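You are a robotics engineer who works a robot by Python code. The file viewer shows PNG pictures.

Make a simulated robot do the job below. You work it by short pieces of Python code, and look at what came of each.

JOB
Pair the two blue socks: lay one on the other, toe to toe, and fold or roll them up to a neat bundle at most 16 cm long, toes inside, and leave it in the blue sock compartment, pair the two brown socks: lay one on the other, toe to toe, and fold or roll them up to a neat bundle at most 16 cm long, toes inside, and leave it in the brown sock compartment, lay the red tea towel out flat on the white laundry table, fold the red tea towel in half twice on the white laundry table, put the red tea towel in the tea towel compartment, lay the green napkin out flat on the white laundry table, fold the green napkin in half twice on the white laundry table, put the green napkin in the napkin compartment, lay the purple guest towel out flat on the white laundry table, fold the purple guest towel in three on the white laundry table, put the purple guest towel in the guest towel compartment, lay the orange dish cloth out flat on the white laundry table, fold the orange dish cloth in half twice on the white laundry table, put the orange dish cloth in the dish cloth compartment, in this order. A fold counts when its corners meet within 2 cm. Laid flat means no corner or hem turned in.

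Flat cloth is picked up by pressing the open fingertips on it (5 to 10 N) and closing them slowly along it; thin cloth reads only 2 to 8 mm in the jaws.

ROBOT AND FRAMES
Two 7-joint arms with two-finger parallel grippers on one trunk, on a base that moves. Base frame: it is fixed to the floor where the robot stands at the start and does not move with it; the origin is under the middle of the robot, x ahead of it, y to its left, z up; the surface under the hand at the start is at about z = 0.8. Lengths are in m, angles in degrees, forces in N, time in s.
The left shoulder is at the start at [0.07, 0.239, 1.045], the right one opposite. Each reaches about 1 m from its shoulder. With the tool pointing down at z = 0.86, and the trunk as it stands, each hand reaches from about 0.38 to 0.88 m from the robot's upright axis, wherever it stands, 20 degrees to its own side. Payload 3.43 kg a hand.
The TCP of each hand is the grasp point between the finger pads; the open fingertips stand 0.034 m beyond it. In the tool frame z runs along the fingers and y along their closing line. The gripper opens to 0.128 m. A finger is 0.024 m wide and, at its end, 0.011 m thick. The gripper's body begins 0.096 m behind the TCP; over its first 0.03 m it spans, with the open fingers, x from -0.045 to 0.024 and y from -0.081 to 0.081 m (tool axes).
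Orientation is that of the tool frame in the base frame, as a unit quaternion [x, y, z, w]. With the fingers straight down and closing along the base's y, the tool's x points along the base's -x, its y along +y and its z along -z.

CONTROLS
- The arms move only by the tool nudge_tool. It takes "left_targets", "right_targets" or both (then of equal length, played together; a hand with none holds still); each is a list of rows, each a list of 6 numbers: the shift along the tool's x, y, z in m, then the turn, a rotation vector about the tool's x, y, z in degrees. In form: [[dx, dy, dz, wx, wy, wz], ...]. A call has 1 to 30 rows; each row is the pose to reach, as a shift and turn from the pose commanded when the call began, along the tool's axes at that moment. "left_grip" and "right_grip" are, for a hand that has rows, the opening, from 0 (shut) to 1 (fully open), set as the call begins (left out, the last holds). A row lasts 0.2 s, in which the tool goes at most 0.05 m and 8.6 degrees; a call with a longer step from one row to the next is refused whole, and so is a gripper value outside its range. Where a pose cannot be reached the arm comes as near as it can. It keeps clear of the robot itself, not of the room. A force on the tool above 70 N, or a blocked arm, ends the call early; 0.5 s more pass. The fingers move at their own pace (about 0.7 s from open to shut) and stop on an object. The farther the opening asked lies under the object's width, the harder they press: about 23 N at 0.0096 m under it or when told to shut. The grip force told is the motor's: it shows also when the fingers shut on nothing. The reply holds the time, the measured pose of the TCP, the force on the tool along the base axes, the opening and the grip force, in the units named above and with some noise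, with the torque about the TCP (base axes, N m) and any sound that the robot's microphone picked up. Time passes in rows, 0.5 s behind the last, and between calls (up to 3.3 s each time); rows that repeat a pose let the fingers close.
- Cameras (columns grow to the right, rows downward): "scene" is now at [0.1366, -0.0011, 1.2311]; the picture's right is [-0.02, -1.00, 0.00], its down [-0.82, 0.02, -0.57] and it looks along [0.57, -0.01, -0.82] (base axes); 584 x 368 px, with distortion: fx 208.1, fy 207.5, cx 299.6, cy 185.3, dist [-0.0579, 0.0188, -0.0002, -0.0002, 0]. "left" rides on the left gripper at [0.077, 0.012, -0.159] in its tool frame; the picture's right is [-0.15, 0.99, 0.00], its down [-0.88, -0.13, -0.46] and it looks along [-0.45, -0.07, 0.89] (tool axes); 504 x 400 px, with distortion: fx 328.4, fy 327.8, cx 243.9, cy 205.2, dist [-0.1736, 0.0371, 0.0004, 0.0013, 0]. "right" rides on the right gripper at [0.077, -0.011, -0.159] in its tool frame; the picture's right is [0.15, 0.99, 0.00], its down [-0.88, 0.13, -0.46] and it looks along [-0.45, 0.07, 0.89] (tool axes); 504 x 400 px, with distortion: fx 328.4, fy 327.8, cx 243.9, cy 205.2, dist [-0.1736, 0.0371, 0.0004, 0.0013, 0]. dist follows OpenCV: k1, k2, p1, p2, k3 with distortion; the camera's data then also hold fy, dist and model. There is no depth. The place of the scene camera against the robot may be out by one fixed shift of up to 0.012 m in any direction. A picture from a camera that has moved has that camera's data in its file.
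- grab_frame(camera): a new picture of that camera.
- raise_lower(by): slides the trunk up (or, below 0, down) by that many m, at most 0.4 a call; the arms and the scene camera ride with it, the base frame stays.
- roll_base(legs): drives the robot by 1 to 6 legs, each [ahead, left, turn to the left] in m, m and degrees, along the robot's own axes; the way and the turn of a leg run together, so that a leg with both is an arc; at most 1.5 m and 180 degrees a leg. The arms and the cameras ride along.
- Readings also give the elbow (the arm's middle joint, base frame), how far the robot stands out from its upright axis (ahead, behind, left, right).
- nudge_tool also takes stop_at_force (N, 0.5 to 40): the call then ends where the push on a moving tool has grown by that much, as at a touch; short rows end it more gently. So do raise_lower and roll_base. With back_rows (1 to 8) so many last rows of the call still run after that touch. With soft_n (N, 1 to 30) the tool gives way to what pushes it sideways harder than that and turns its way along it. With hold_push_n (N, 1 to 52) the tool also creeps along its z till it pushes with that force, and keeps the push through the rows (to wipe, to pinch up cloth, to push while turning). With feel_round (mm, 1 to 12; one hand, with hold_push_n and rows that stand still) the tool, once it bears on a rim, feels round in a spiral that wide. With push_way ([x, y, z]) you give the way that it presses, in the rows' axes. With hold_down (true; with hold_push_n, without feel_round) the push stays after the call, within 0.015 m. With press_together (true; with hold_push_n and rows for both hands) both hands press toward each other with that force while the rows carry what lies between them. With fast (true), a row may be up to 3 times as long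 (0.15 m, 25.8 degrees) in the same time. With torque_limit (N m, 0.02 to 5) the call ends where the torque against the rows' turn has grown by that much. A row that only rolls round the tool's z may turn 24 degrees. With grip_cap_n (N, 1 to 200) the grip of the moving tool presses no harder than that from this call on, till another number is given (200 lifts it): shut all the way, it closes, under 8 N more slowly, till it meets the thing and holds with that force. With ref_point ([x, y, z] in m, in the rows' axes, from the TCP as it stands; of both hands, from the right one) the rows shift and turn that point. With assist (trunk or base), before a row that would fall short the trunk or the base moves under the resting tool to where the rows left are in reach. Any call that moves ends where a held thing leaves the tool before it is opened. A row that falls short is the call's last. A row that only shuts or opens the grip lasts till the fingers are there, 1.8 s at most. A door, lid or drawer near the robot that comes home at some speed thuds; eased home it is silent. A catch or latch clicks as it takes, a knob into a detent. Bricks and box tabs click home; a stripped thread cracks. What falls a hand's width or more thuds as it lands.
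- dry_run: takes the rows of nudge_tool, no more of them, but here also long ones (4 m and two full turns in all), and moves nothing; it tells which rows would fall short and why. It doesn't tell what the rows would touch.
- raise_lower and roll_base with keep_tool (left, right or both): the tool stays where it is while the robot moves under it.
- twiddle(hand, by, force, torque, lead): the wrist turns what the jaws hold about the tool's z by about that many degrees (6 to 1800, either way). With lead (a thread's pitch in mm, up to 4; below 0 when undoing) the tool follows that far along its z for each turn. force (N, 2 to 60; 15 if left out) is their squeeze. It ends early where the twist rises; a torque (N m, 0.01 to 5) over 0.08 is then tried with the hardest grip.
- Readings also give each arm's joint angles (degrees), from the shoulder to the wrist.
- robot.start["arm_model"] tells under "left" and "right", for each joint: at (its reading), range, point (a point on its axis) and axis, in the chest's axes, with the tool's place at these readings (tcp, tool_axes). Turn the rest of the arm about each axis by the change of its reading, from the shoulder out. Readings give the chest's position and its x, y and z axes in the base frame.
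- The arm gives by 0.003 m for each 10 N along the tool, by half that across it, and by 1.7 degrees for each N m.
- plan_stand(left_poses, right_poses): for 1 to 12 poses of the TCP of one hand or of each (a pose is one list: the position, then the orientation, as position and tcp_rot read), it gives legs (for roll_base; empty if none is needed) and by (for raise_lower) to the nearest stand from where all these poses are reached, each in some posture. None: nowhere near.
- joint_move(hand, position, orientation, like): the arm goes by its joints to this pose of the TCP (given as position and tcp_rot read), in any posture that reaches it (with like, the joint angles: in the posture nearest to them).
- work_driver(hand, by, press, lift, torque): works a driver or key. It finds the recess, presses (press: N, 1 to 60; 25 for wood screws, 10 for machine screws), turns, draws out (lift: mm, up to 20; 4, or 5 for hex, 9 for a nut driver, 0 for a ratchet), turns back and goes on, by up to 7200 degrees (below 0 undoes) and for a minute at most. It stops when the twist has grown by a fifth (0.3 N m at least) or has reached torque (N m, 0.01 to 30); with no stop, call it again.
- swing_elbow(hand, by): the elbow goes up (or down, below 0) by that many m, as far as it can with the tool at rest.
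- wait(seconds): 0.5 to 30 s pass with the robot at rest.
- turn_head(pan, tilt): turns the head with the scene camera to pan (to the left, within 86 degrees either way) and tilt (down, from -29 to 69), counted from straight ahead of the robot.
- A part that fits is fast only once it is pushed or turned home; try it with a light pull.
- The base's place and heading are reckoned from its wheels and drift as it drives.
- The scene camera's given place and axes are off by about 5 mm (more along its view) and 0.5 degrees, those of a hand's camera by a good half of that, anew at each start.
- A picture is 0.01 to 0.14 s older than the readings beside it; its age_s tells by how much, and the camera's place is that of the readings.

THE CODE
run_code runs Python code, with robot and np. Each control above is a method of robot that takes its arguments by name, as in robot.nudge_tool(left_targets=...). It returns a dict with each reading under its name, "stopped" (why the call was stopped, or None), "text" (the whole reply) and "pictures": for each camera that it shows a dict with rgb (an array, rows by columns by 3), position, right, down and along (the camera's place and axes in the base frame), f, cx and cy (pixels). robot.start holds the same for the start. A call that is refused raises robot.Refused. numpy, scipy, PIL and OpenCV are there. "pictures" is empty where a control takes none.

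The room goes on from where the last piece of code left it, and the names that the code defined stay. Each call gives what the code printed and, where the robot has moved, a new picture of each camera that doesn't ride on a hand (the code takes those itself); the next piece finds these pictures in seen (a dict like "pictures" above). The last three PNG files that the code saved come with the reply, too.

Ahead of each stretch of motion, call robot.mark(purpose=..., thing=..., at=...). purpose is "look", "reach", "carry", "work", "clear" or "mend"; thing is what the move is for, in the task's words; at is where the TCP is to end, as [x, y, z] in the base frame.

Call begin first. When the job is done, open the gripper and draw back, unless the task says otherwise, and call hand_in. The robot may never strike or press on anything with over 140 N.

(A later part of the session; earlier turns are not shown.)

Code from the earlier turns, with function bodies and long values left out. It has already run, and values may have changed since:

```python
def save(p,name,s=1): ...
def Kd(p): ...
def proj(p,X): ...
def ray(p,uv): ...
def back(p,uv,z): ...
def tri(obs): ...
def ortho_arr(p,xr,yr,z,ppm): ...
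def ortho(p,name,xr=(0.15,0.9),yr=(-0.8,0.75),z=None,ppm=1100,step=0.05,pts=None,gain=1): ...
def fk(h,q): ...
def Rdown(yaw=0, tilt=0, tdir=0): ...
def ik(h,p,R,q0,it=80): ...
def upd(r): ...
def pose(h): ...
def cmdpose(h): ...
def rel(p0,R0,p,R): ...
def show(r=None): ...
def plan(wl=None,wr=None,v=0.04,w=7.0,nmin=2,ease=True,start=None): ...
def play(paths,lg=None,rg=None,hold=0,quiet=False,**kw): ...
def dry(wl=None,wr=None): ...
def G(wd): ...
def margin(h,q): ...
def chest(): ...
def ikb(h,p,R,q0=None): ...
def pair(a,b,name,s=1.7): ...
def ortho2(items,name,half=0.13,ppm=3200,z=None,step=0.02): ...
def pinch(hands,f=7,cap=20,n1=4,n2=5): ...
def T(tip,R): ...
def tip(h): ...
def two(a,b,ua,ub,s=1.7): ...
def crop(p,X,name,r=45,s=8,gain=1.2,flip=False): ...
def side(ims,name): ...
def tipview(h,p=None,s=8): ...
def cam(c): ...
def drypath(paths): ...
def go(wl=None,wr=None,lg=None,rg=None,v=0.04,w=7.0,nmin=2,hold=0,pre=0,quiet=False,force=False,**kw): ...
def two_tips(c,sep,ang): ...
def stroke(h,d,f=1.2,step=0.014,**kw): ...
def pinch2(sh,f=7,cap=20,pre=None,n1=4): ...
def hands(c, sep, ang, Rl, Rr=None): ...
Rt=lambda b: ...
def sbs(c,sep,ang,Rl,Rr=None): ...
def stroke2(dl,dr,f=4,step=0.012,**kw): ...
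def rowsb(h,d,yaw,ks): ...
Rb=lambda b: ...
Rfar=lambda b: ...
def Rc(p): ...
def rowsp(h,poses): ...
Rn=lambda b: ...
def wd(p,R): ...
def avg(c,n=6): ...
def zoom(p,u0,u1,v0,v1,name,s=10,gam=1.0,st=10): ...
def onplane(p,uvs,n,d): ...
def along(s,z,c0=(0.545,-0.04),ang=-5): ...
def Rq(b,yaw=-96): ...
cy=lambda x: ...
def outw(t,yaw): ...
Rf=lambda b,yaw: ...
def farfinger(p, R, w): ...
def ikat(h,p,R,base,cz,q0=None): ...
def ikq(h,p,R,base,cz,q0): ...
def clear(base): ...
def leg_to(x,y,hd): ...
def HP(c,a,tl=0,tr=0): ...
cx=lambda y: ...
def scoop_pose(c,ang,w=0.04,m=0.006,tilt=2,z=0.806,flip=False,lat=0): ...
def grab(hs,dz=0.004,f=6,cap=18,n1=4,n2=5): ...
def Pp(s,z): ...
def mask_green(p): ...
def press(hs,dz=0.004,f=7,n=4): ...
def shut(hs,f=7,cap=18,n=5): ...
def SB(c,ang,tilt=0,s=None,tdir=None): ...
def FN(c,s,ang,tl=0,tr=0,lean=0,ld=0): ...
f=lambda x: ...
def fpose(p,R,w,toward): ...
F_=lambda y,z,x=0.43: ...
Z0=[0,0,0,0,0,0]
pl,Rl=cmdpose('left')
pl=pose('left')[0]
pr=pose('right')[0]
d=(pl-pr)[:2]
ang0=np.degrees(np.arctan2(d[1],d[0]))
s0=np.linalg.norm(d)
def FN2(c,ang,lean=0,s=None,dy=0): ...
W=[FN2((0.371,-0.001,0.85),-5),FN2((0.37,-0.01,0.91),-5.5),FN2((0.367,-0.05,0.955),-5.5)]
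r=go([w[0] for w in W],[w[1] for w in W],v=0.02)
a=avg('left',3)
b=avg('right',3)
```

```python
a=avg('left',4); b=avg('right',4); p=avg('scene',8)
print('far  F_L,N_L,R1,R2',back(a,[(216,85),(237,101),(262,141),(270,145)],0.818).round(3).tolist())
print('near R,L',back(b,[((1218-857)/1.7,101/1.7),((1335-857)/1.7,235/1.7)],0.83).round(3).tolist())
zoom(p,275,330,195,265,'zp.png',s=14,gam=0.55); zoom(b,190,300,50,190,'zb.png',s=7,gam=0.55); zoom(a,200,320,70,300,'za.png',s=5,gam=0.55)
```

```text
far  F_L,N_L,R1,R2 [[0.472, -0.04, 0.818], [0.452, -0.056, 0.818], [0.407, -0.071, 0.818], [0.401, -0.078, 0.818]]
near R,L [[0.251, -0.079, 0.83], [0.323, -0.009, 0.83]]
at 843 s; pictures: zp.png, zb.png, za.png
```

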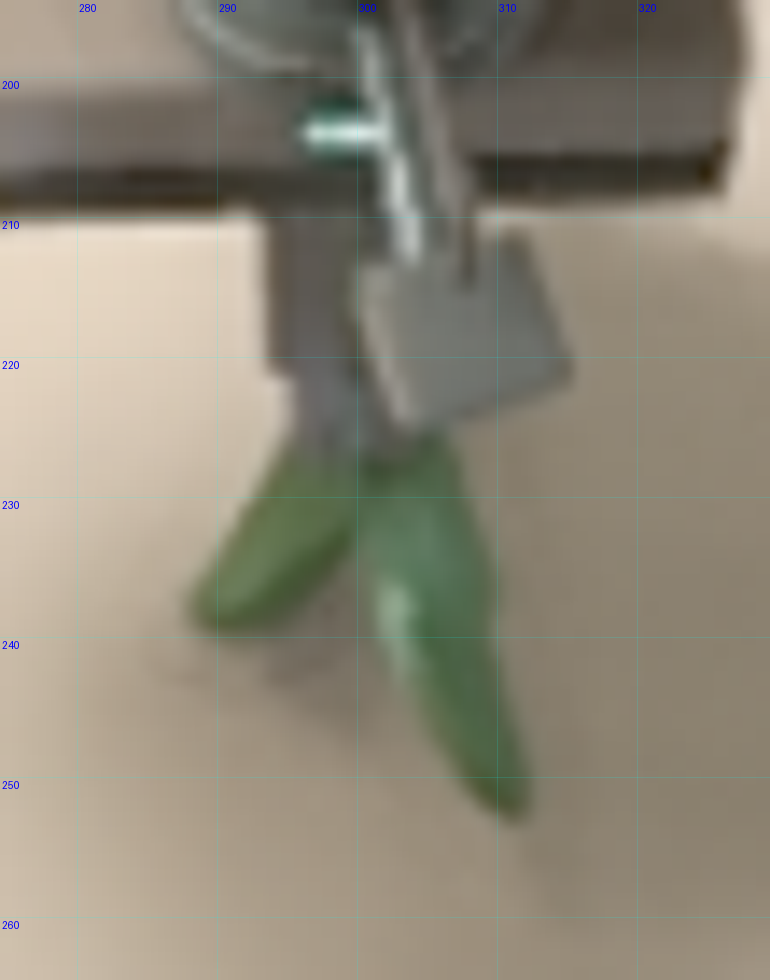

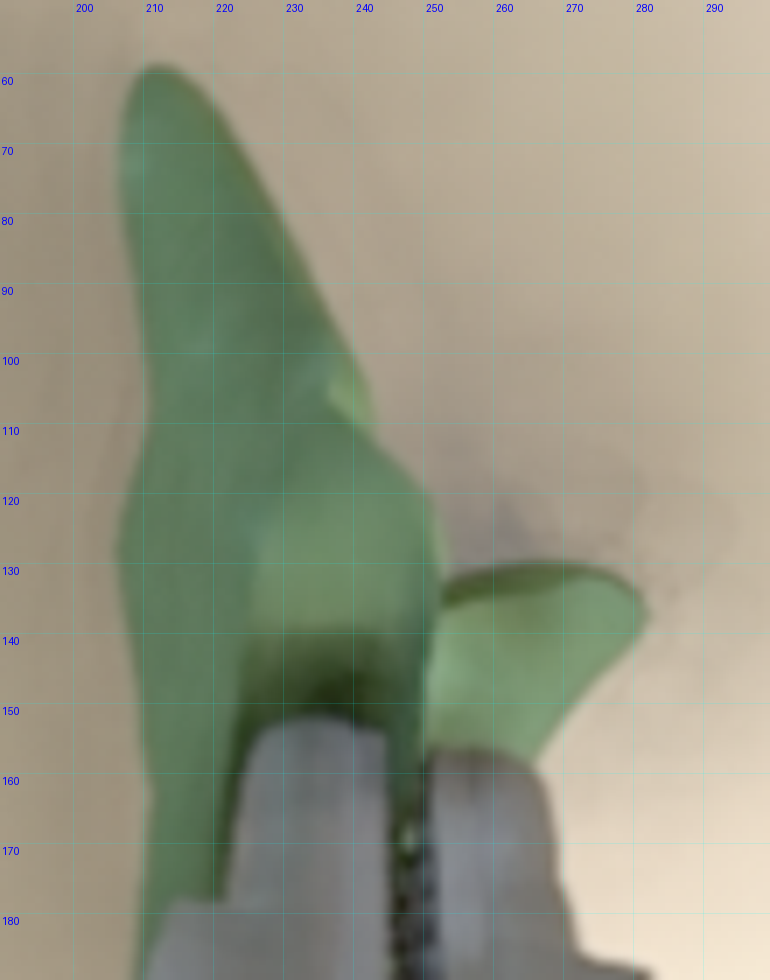

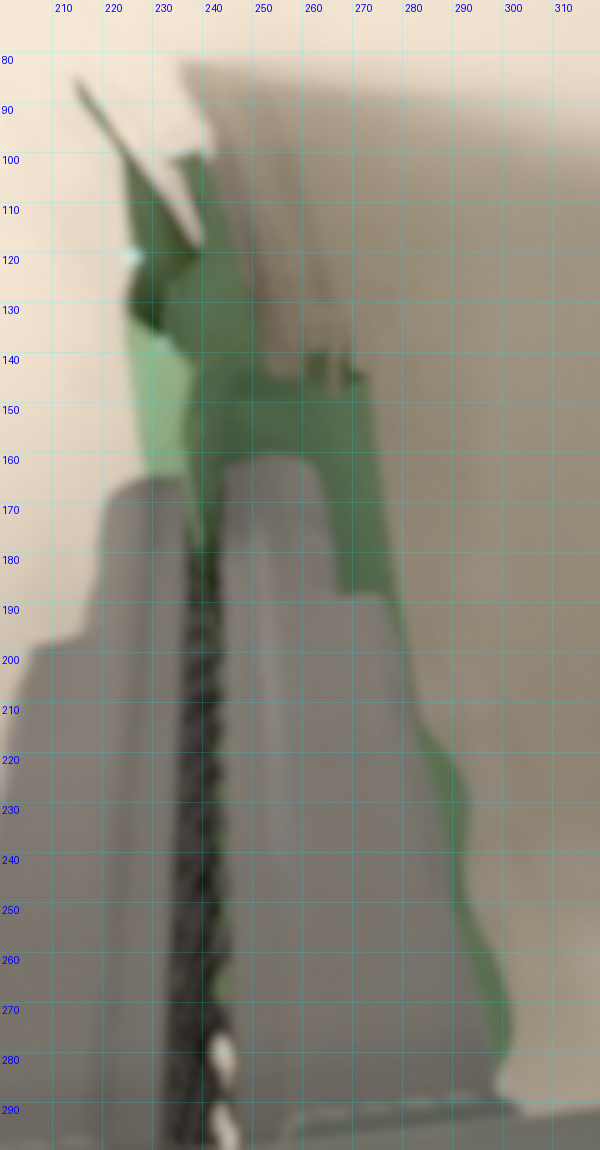

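```python
for lean in (25,18,10):
    W=[FN2((0.368,-0.04,0.932),-5.5,-2),FN2((0.372,0.0,0.90),-5.5,-lean*0.35),FN2((0.377,0.045,0.862),-5.5,-lean*0.65),FN2((0.381,0.085,0.83),-5.5,-lean*0.9),FN2((0.383,0.108,0.8155),-5.5,-lean)]
    ok=drypath(plan([w[0] for w in W],[w[1] for w in W],v=0.02)); print(lean,ok)
    if ok: break
robot.mark(purpose='work',thing='green napkin',at=list(W[-1][0][0]))
r=go([w[0] for w in W],[w[1] for w in W],v=0.02)
a=avg('left',4); b=avg('right',4); p=avg('scene',4)
pair(a,b,'hands.png'); ortho(a,'oa.png',xr=(0.25,0.51),yr=(-0.08,0.16),z=0.803,ppm=3400,step=0.02,gain=1.3)
```

```text
25 True
t 847.3 stopped: None | chest [-0.0783, -0.0025, 1.3544] base [-0.0835, -0.0085, -6.4]
  left [0.44, 0.1164, 0.8439] q [0.974, -0.049, -0.013, 0.221] F [-0.8, 0.1, -0.2] w 0.0028 gf 22.9 J [54.1, 48.6, -87.8, 104.6, 75.3, -51.2, -126.5]
  right [0.3287, 0.1257, 0.848] q [0.047, 0.976, -0.214, -0.011] F [0.0, 0.0, 0.3] w 0.0027 gf 20.3 J [64.9, -23.3, -112.7, 68.5, -104.6, 95.6, -81.8]
  >> left joints allow a turn about the tool's z of: [50.0, -160.0] / right joints allow a turn about the tool's z of: [120.0, -90.0]
at 847 s; pictures: scene, hands.png, oa.png
```

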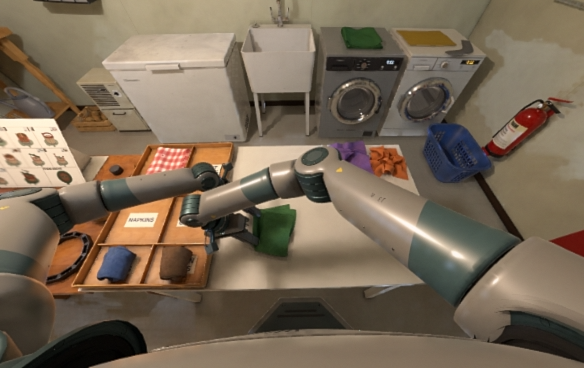

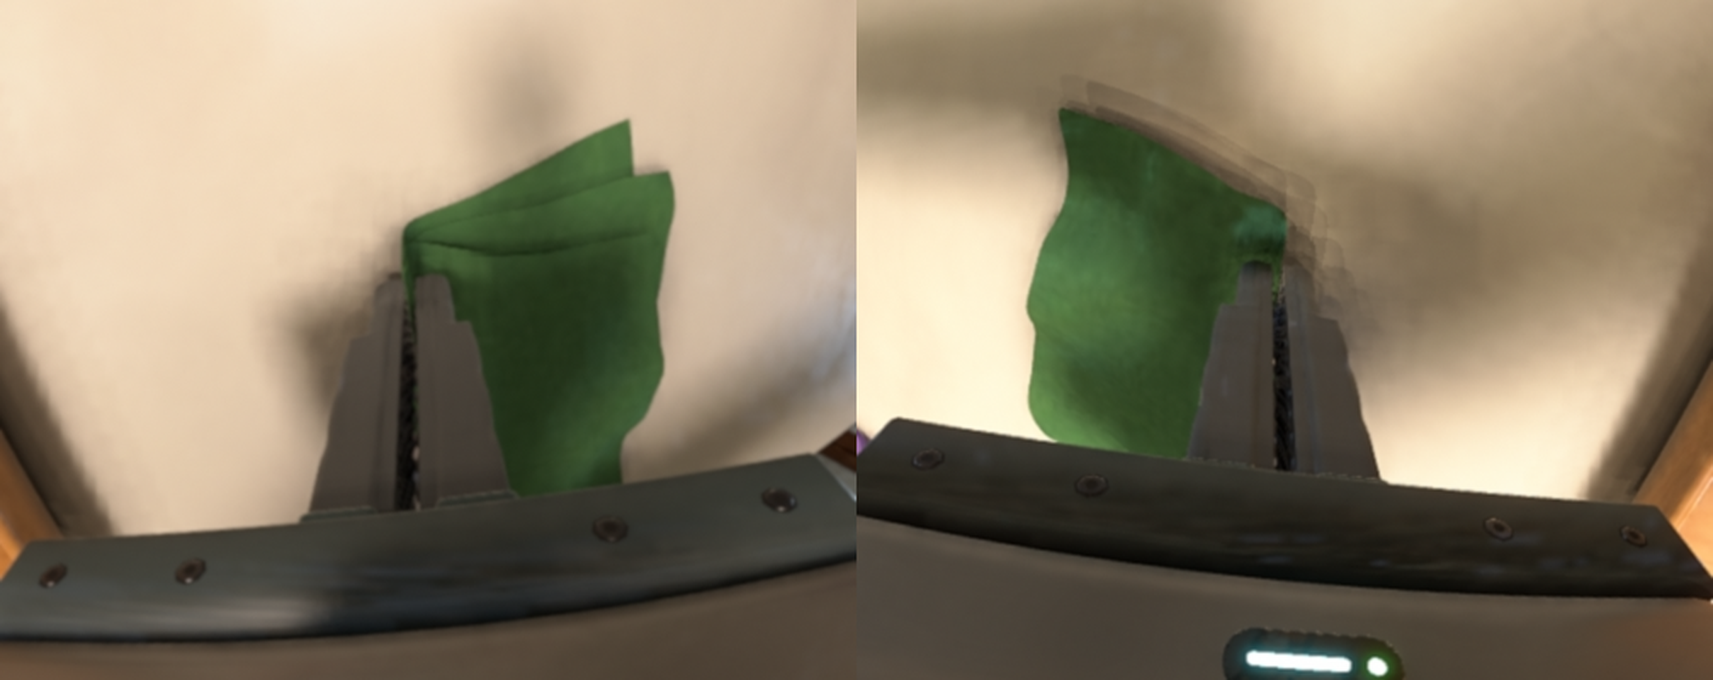

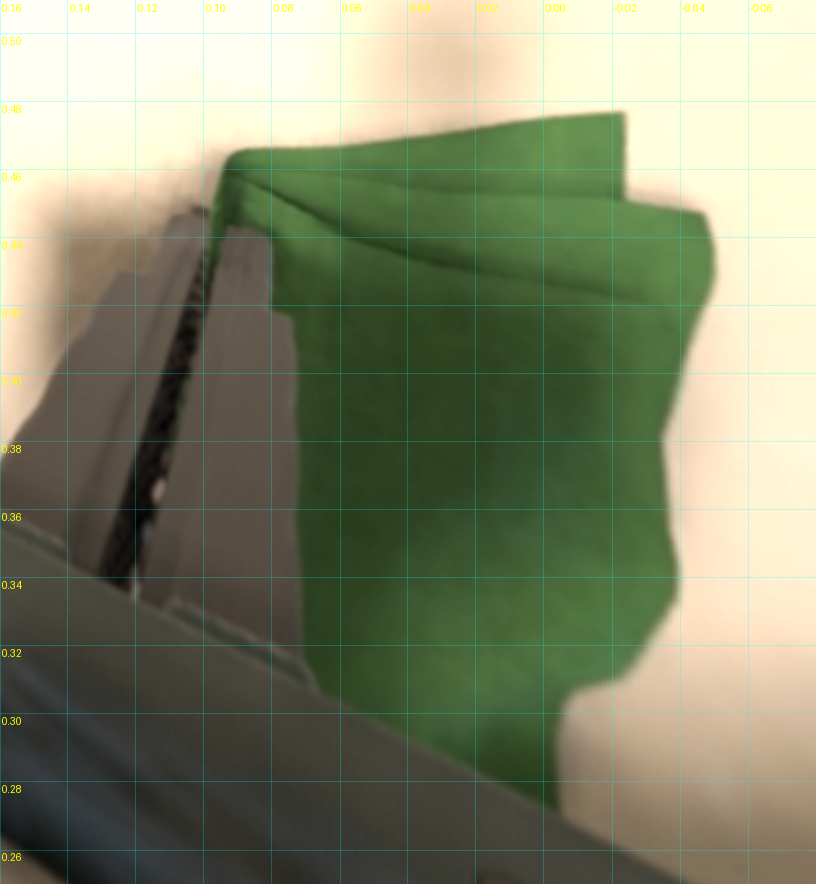

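```python
robot.mark(purpose='mend',thing='green napkin',at=[0.43,0.04,1.0])
W=[FN2((0.381,0.095,0.85),-5.5,-18),FN2((0.378,0.065,0.915),-5.5,-8),FN2((0.376,0.045,0.962),-5.5,0)]
r=go([w[0] for w in W],[w[1] for w in W],v=0.022)
r=robot.wait(seconds=1.5); upd(r)
a=avg('left',4); b=avg('right',4); p=avg('scene',4)
pair(a,b,'hands.png')
```

```text
t 849.5 stopped: None | chest [-0.0778, -0.0056, 1.3523] base [-0.0835, -0.0085, -6.4]
  left [0.4295, 0.0376, 0.997] q [0.999, -0.045, 0.0, -0.002] F [0.2, -0.2, 0.2] w 0.0028 gf 23.2 J [74.8, 30.9, -90.1, 115.9, 74.5, -88.8, -93.5]
  right [0.3202, 0.0518, 0.9969] q [0.05, 0.999, -0.002, 0.003] F [-0.2, -0.4, -0.3] w 0.0027 gf 20.1 J [77.4, 1.9, -97.4, 113.3, -105.1, 88.3, -68.2]
  >> left joints allow a turn about the tool's z of: [80.0, -160.0] / right joints allow a turn about the tool's z of: [160.0, -100.0]
at 851 s; pictures: scene, hands.png
```

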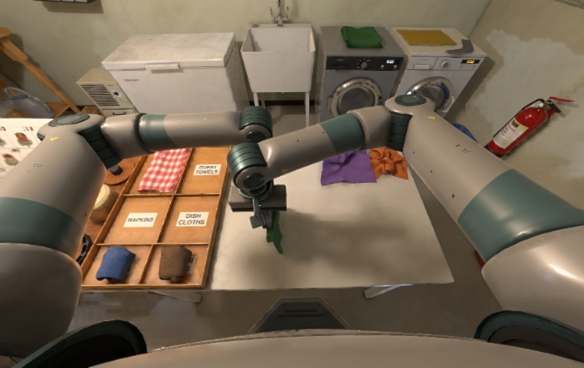

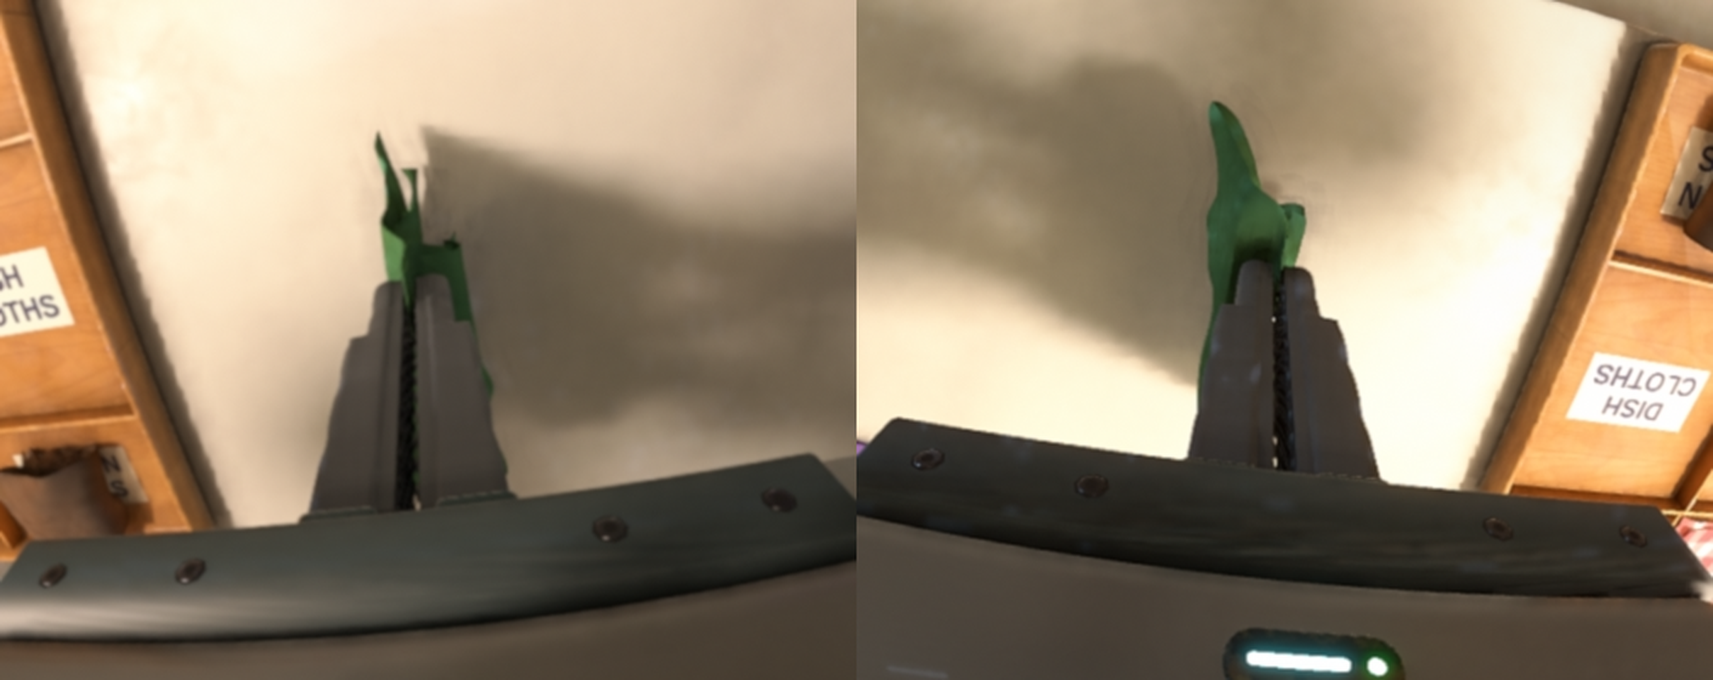

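```python
def FN3(c,ang,dzn=0,lean=0):
    L,R_=FN2(c,ang,lean); return (L[0]+[0,0,dzn/2],L[1]),(R_[0]-[0,0,dzn/2],R_[1])
W=[FN3((0.376,0.043,0.946),-5.5,0.004),FN3((0.374,0.028,0.9405),-5.5,0.005),FN3((0.373,0.012,0.938),-5.5,0.005)]
r=go([w[0] for w in W],[w[1] for w in W],v=0.008)
a=avg('left',3); b=avg('right',3)
pair(a,b,'hands.png')
```

```text
t 853.3 stopped: None | chest [-0.0777, -0.006, 1.3524] base [-0.0835, -0.0085, -6.4]
  left [0.4292, 0.0079, 0.9745] q [0.999, -0.05, -0.001, -0.001] F [-1.1, -0.1, -0.7] w 0.0028 gf 23.3 J [72.9, 26.6, -91.1, 112.3, 72.4, -87.9, -93.1]
  right [0.3163, 0.0164, 0.9682] q [0.045, 0.999, 0.002, -0.002] F [1.2, 0.4, 0.0] w 0.0027 gf 20.1 J [75.4, 6.9, -100.0, 116.2, -108.3, 86.0, -70.0]
  >> left joints allow a turn about the tool's z of: [80.0, -160.0] / right joints allow a turn about the tool's z of: [160.0, -100.0]
at 854 s; pictures: scene, hands.png
```

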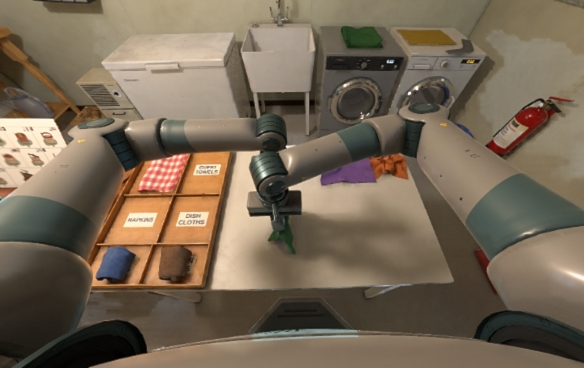

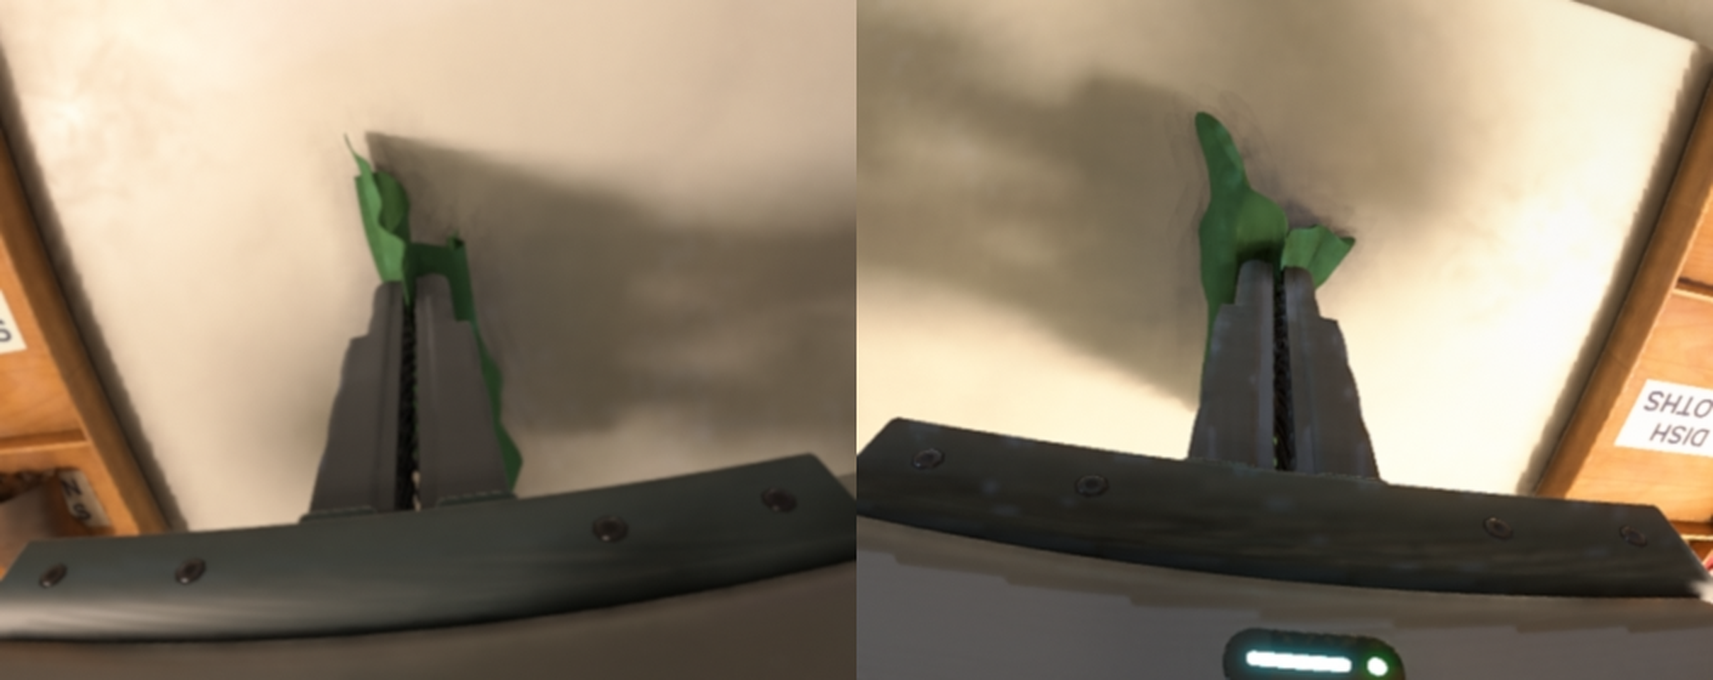

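```python
W=[FN3((0.373,0.014,0.931),-5.5,0.005),FN3((0.374,0.024,0.919),-5.5,0.005),FN3((0.374,0.028,0.898),-5.5,0.004)]
r=go([w[0] for w in W],[w[1] for w in W],v=0.008)
a=avg('left',3); b=avg('right',3)
pair(a,b,'hands.png')
```

```text
t 855.5 stopped: None | chest [-0.0778, -0.0059, 1.3524] base [-0.0835, -0.0085, -6.4]
  left [0.4294, 0.0222, 0.9338] q [0.999, -0.05, 0.003, 0.0] F [-0.3, -0.2, 0.5] w 0.0028 gf 23.5 J [69.7, 28.3, -93.1, 111.1, 68.0, -84.9, -94.8]
  right [0.3204, 0.0339, 0.9299] q [0.05, 0.999, 0.0, 0.001] F [0.1, -0.2, -0.3] w 0.0027 gf 20.0 J [72.3, 4.4, -102.6, 111.5, -112.0, 84.1, -70.7]
  >> left joints allow a turn about the tool's z of: [80.0, -160.0] / right joints allow a turn about the tool's z of: [160.0, -110.0]
at 856 s; pictures: scene, hands.png
```

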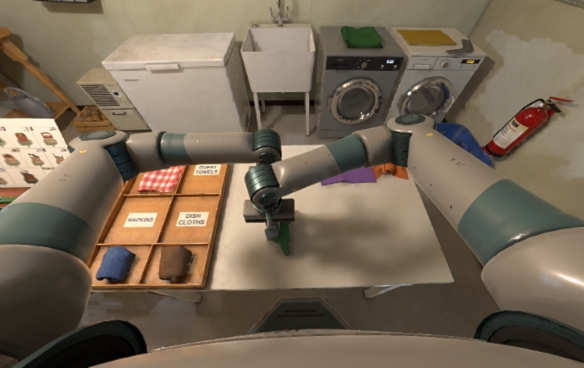

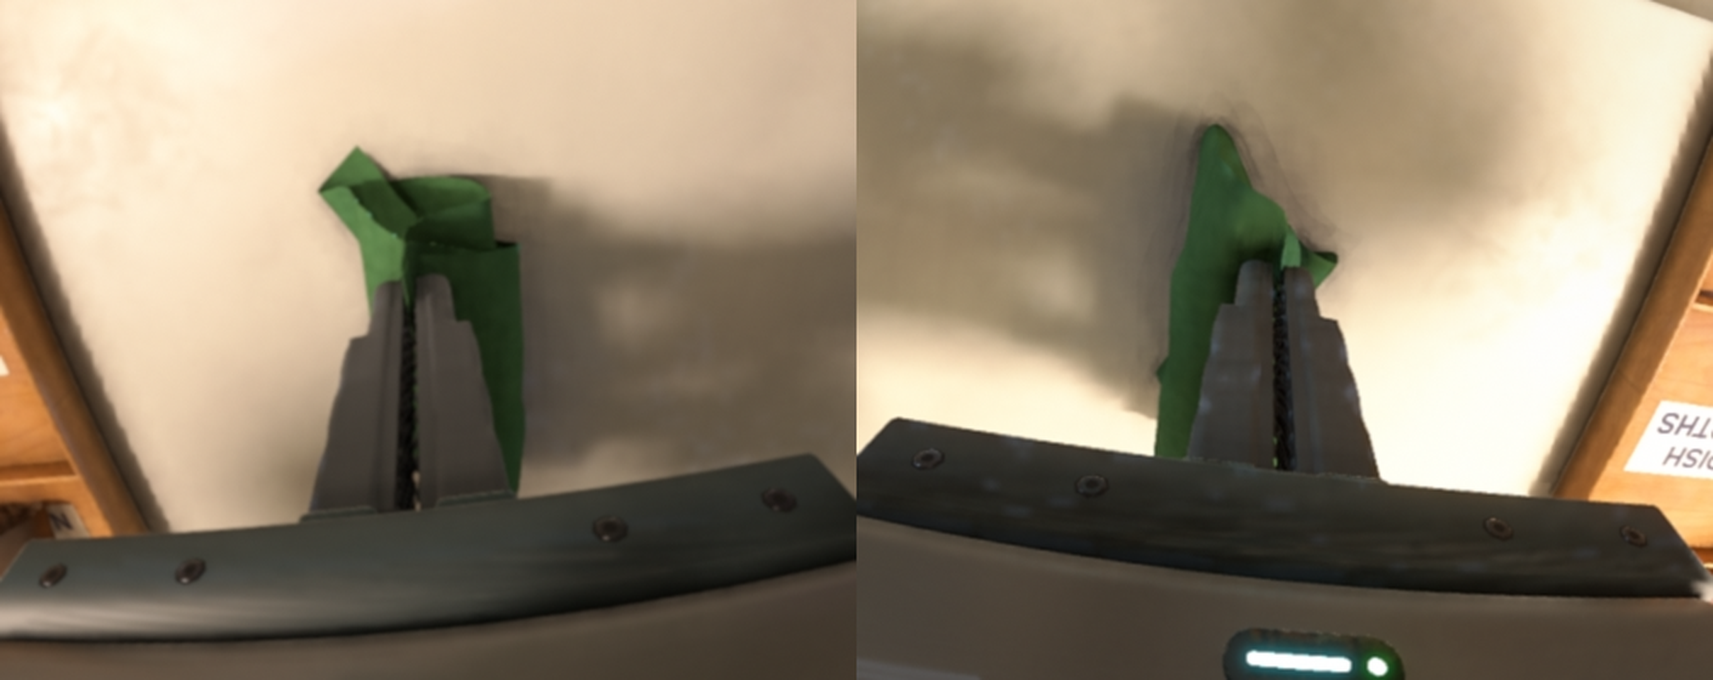

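```python
a=avg('left',10); b=avg('right',10)
zoom(a,170,330,70,220,'za.png',s=7,gam=0.5); zoom(b,160,300,60,240,'zb.png',s=6,gam=0.5)
```

```text
at 856 s; pictures: za.png, zb.png
```

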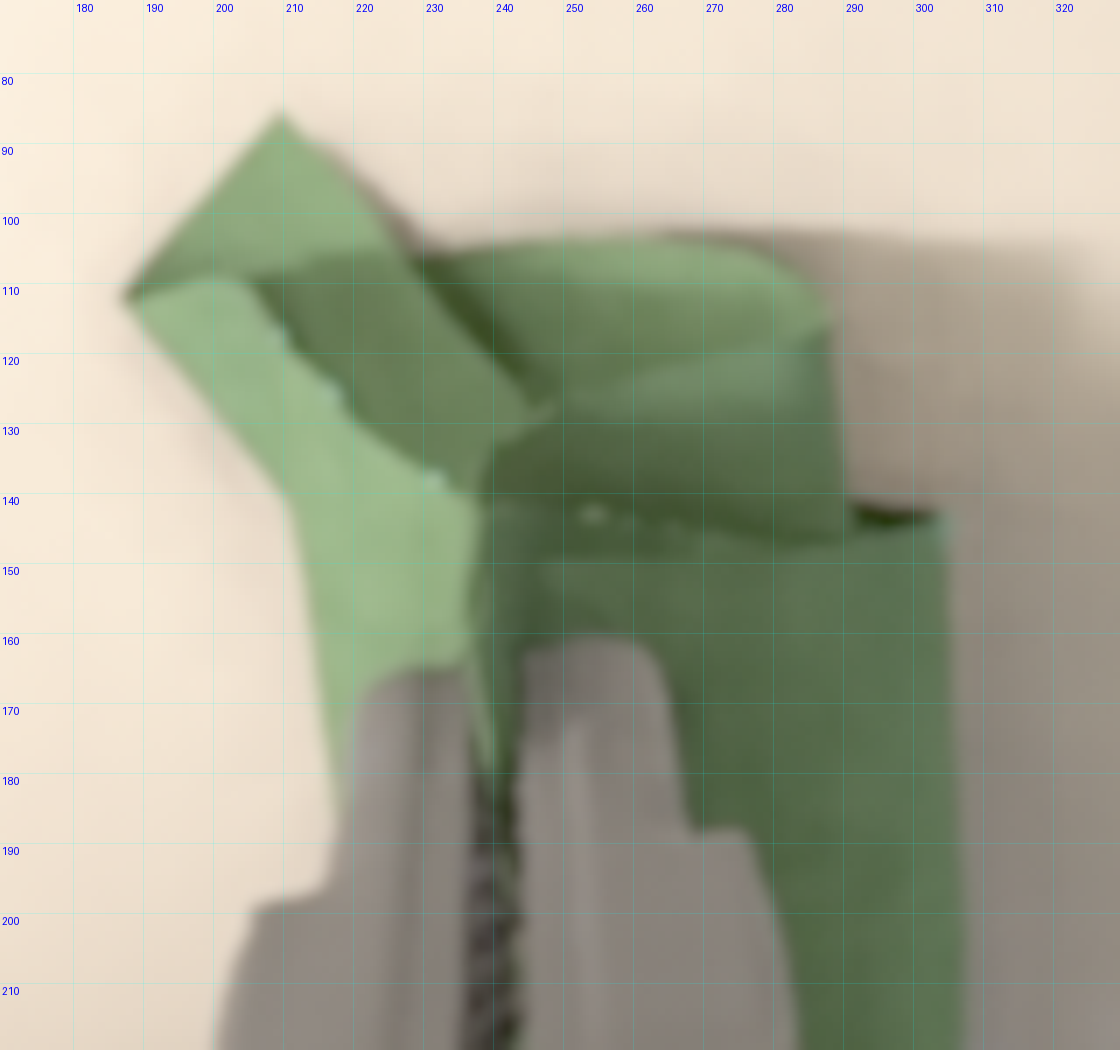

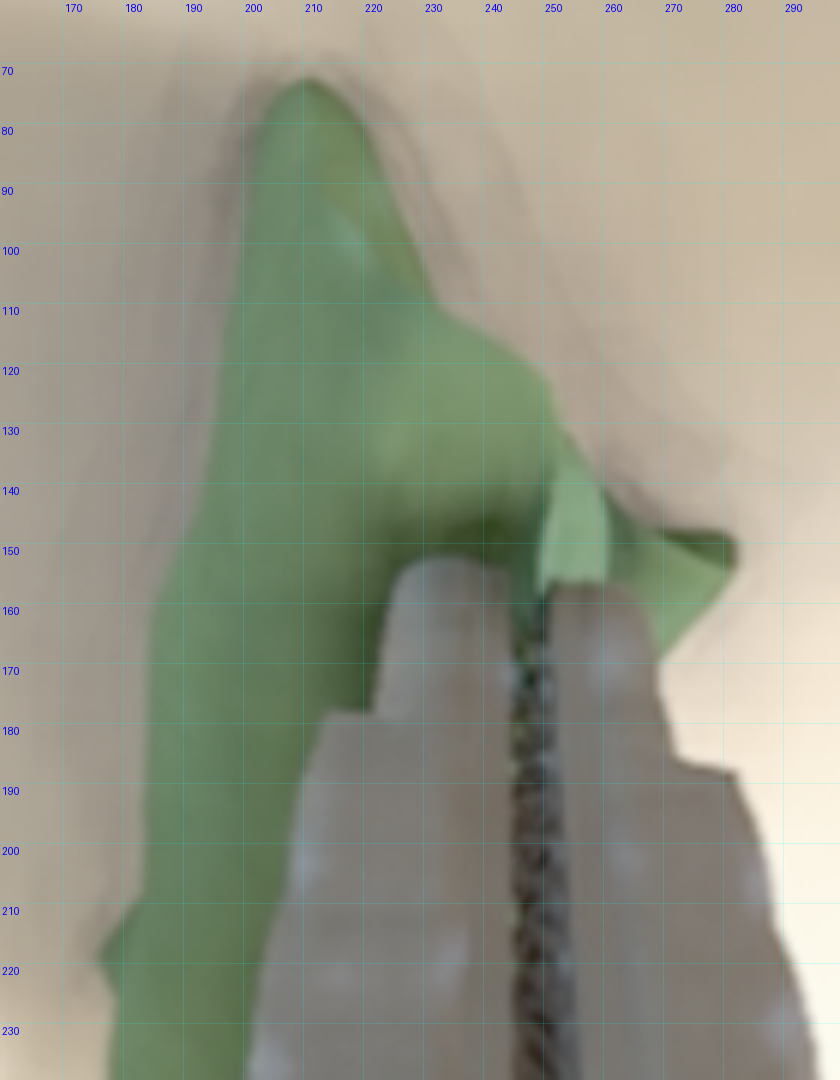

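```python
for lean in (20,12,5):
    W=[FN2((0.371,-0.005,0.893),-5.5,lean*0.2),FN2((0.367,-0.045,0.868),-5.5,lean*0.5),FN2((0.363,-0.082,0.835),-5.5,lean*0.8),FN2((0.361,-0.102,0.8155),-5.5,lean)]
    ok=drypath(plan([w[0] for w in W],[w[1] for w in W],v=0.02)); print(lean,ok)
    if ok: break
r=go([w[0] for w in W],[w[1] for w in W],v=0.02)
a=avg('left',4); b=avg('right',4)
pair(a,b,'hands.png')
```

```text
20 True
t 858.8 stopped: None | chest [-0.078, -0.0086, 1.353] base [-0.0835, -0.0085, -6.4]
  left [0.4164, -0.1176, 0.8464] q [0.984, -0.043, 0.008, -0.175] F [-0.9, 0.5, -0.7] w 0.0028 gf 23.3 J [65.3, -3.4, -101.9, 77.1, 66.2, -95.3, -92.5]
  right [0.3039, -0.1112, 0.8483] q [0.048, 0.984, 0.174, 0.01] F [1.0, -0.2, 2.5] w 0.0028 gf 20.3 J [61.6, 35.8, -106.1, 121.2, -129.3, 56.3, -86.8]
  >> left joints allow a turn about the tool's z of: [80.0, -160.0] / right joints allow a turn about the tool's z of: [160.0, -130.0]
at 859 s; pictures: scene, hands.png
```

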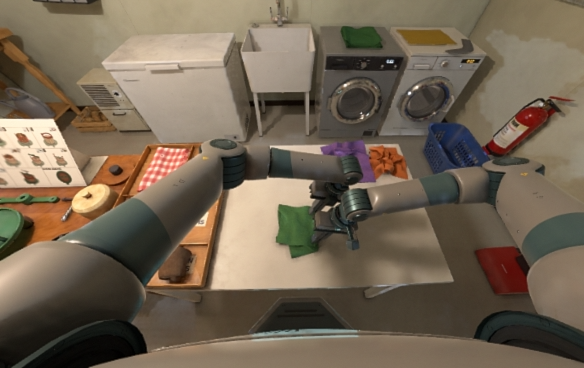

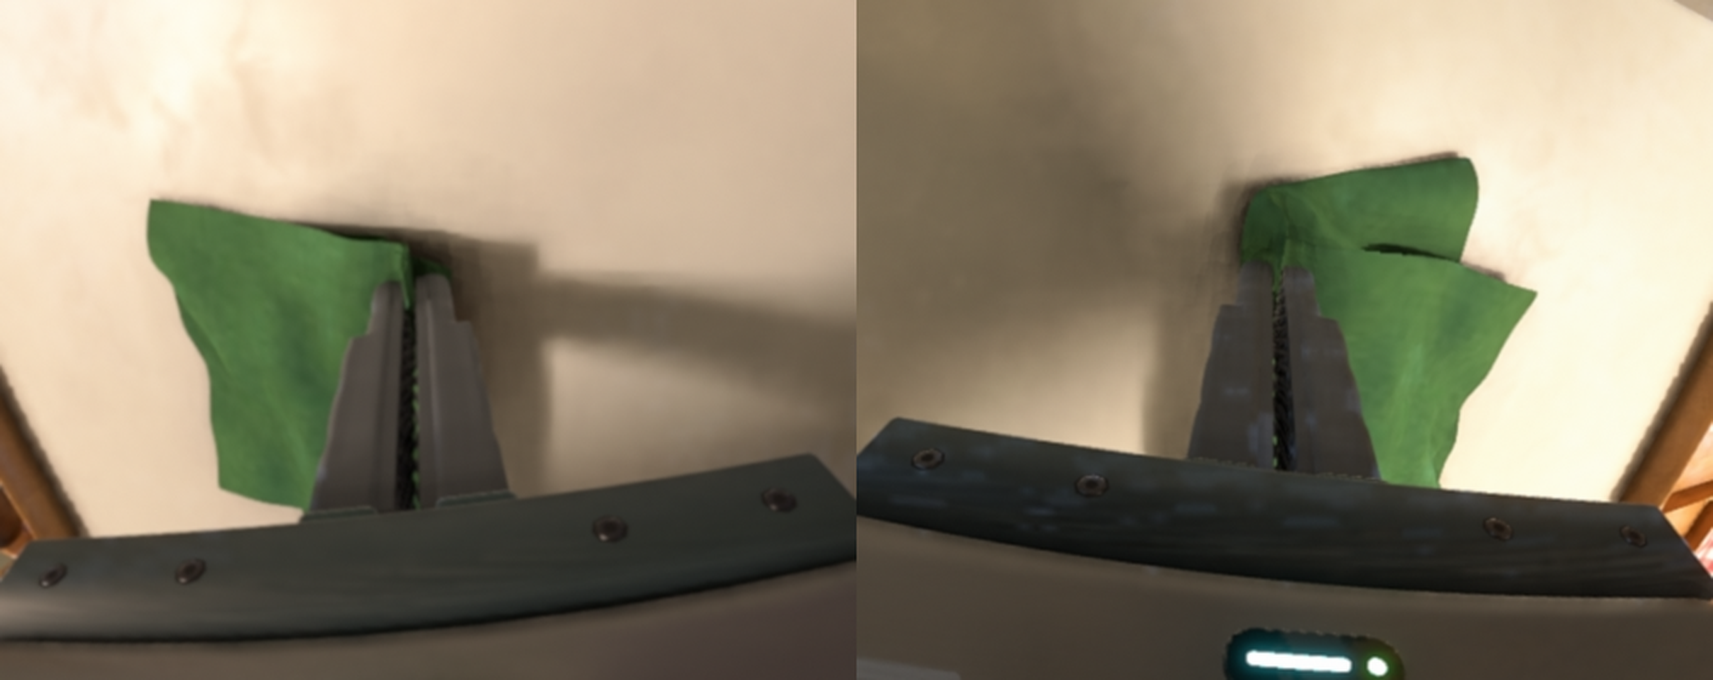

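```python
robot.mark(purpose='clear',thing='green napkin',at=[0.44,0.0,0.92])
W=[FN2((0.361,-0.103,0.817),-5.5,20),FN2((0.36,-0.112,0.85),-5.5,15),FN2((0.365,-0.07,0.885),-5.5,5,s=0.125),FN2((0.37,-0.02,0.89),-5.5,0,s=0.135)]
r=go([w[0] for w in W],[w[1] for w in W],lg=G(0.05),rg=G(0.05),v=0.03,pre=2)
a=avg('left',6); b=avg('right',6); a18,b18=a,b
pair(a,b,'hands.png')
ortho(a,'oa.png',xr=(0.22,0.52),yr=(-0.17,0.11),z=0.803,ppm=3400,step=0.02,gain=1.4)
ortho(b,'ob.png',xr=(0.22,0.52),yr=(-0.17,0.11),z=0.803,ppm=3400,step=0.02,gain=1.4)
```

```text
t 861.7 stopped: None | chest [-0.0784, -0.006, 1.3529] base [-0.0836, -0.0085, -6.4]
  left [0.4384, -0.0278, 0.925] q [0.999, -0.052, 0.0, 0.0] F [0.2, -0.1, 0.3] w 0.0498 gf 0.1 J [69.0, 21.5, -92.7, 104.2, 68.3, -85.0, -95.3]
  right [0.3017, -0.0124, 0.9234] q [0.048, 0.999, -0.001, -0.001] F [-0.1, 0.0, -0.5] w 0.0502 gf 0.1 J [71.2, 10.3, -103.6, 118.0, -114.4, 84.6, -69.8]
  >> left joints allow a turn about the tool's z of: [80.0, -290.0] / right joints allow a turn about the tool's z of: [260.0, -110.0]
at 862 s; pictures: scene, hands.png, oa.png, ob.png
```

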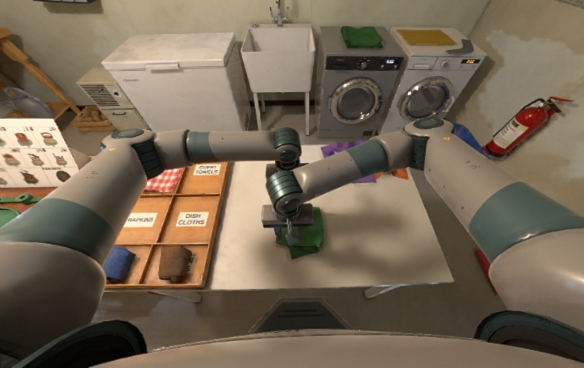

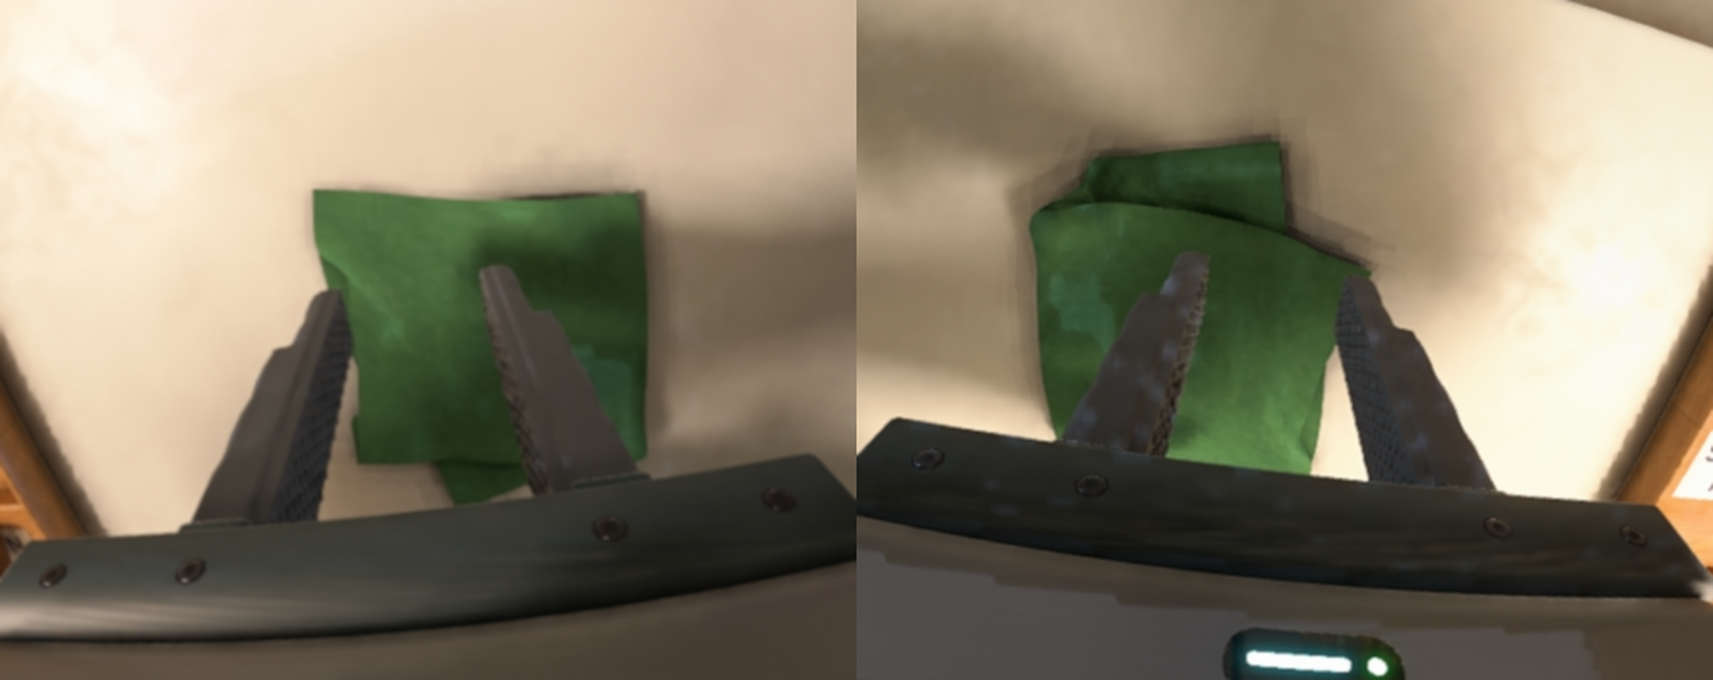

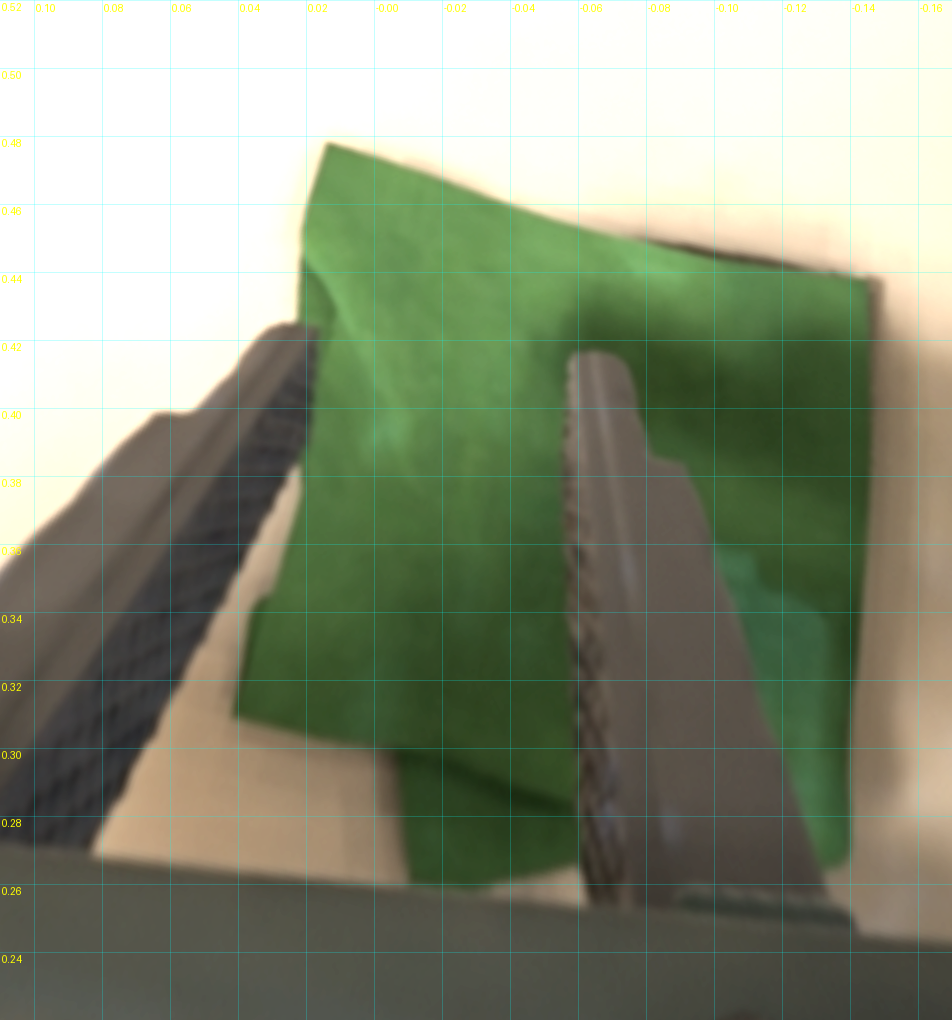

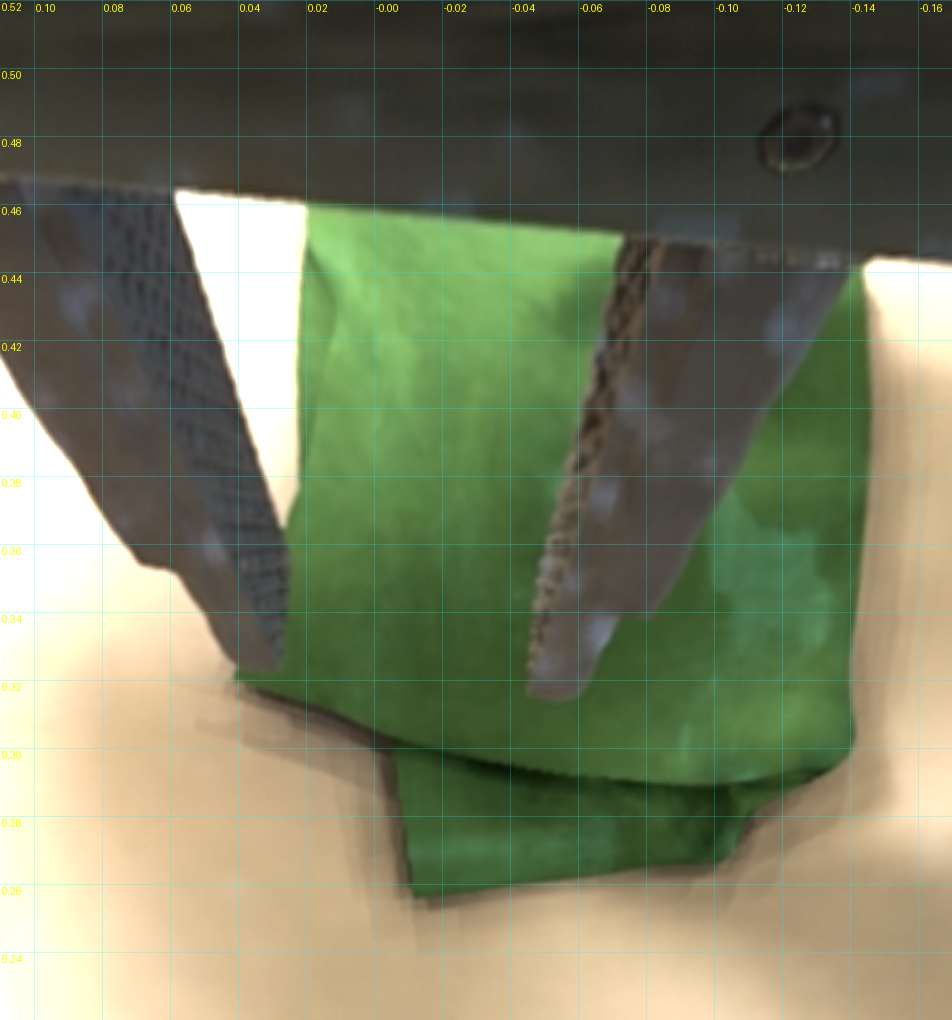

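```python
print(tri([(a18,(357/1.7,463/1.7)),(b18,((1371-857)/1.7,270/1.7))]), tri([(a18,(456/1.7,503/1.7)),(b18,((1279-857)/1.7,143/1.7))]))
PL=scoop_pose((0.3105,0.024),-21,w=0.036,m=0.006,tilt=3,z=0.84)
wl=[T((0.42,0.04,0.89),Rdown(-150)),T((0.35,0.04,0.875),Rdown(-120)),PL]
wr=[T((0.28,-0.11,0.90),Rdown(-60)),T((0.28,-0.17,0.91),Rdown(-120)),T((0.28,-0.17,0.90),Rdown(-170))]
robot.mark(purpose='mend',thing='green napkin',at=list(PL[0]))
r=go(wl,wr,lg=G(0.036),rg=G(0.036),v=0.04,w=8)
a=avg('left',6); zoom(a,160,340,70,260,'za.png',s=6,gam=0.55)
ortho(a,'oa.png',xr=(0.25,0.40),yr=(-0.05,0.08),z=0.808,ppm=6000,step=0.01,gain=1.6)
```

```text
(array([0.3165, 0.039 , 0.8124]), [0.0001, 0.0001]) (array([ 0.2574, -0.0114,  0.7989]), [0.0001, 0.0001])
t 867.5 stopped: None | chest [-0.0789, -0.006, 1.3549] base [-0.0835, -0.0085, -6.4]
  left [0.3198, 0.0205, 0.8739] q [0.824, 0.567, 0.012, 0.02] F [0.5, -0.6, 0.1] w 0.0362 gf 0.1 J [51.1, 28.1, -88.7, 123.0, 49.0, -93.3, -11.4]
  right [0.2819, -0.168, 0.9343] q [0.996, 0.09, -0.001, 0.0] F [-0.2, 0.0, 0.4] w 0.0363 gf 0.0 J [52.3, 34.7, -81.7, 132.6, -122.3, 99.9, 76.1]
  >> left joints allow a turn about the tool's z of: [200.0, -210.0] / right joints allow a turn about the tool's z of: [100.0, -280.0]
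at 868 s; pictures: scene, za.png, oa.png
```

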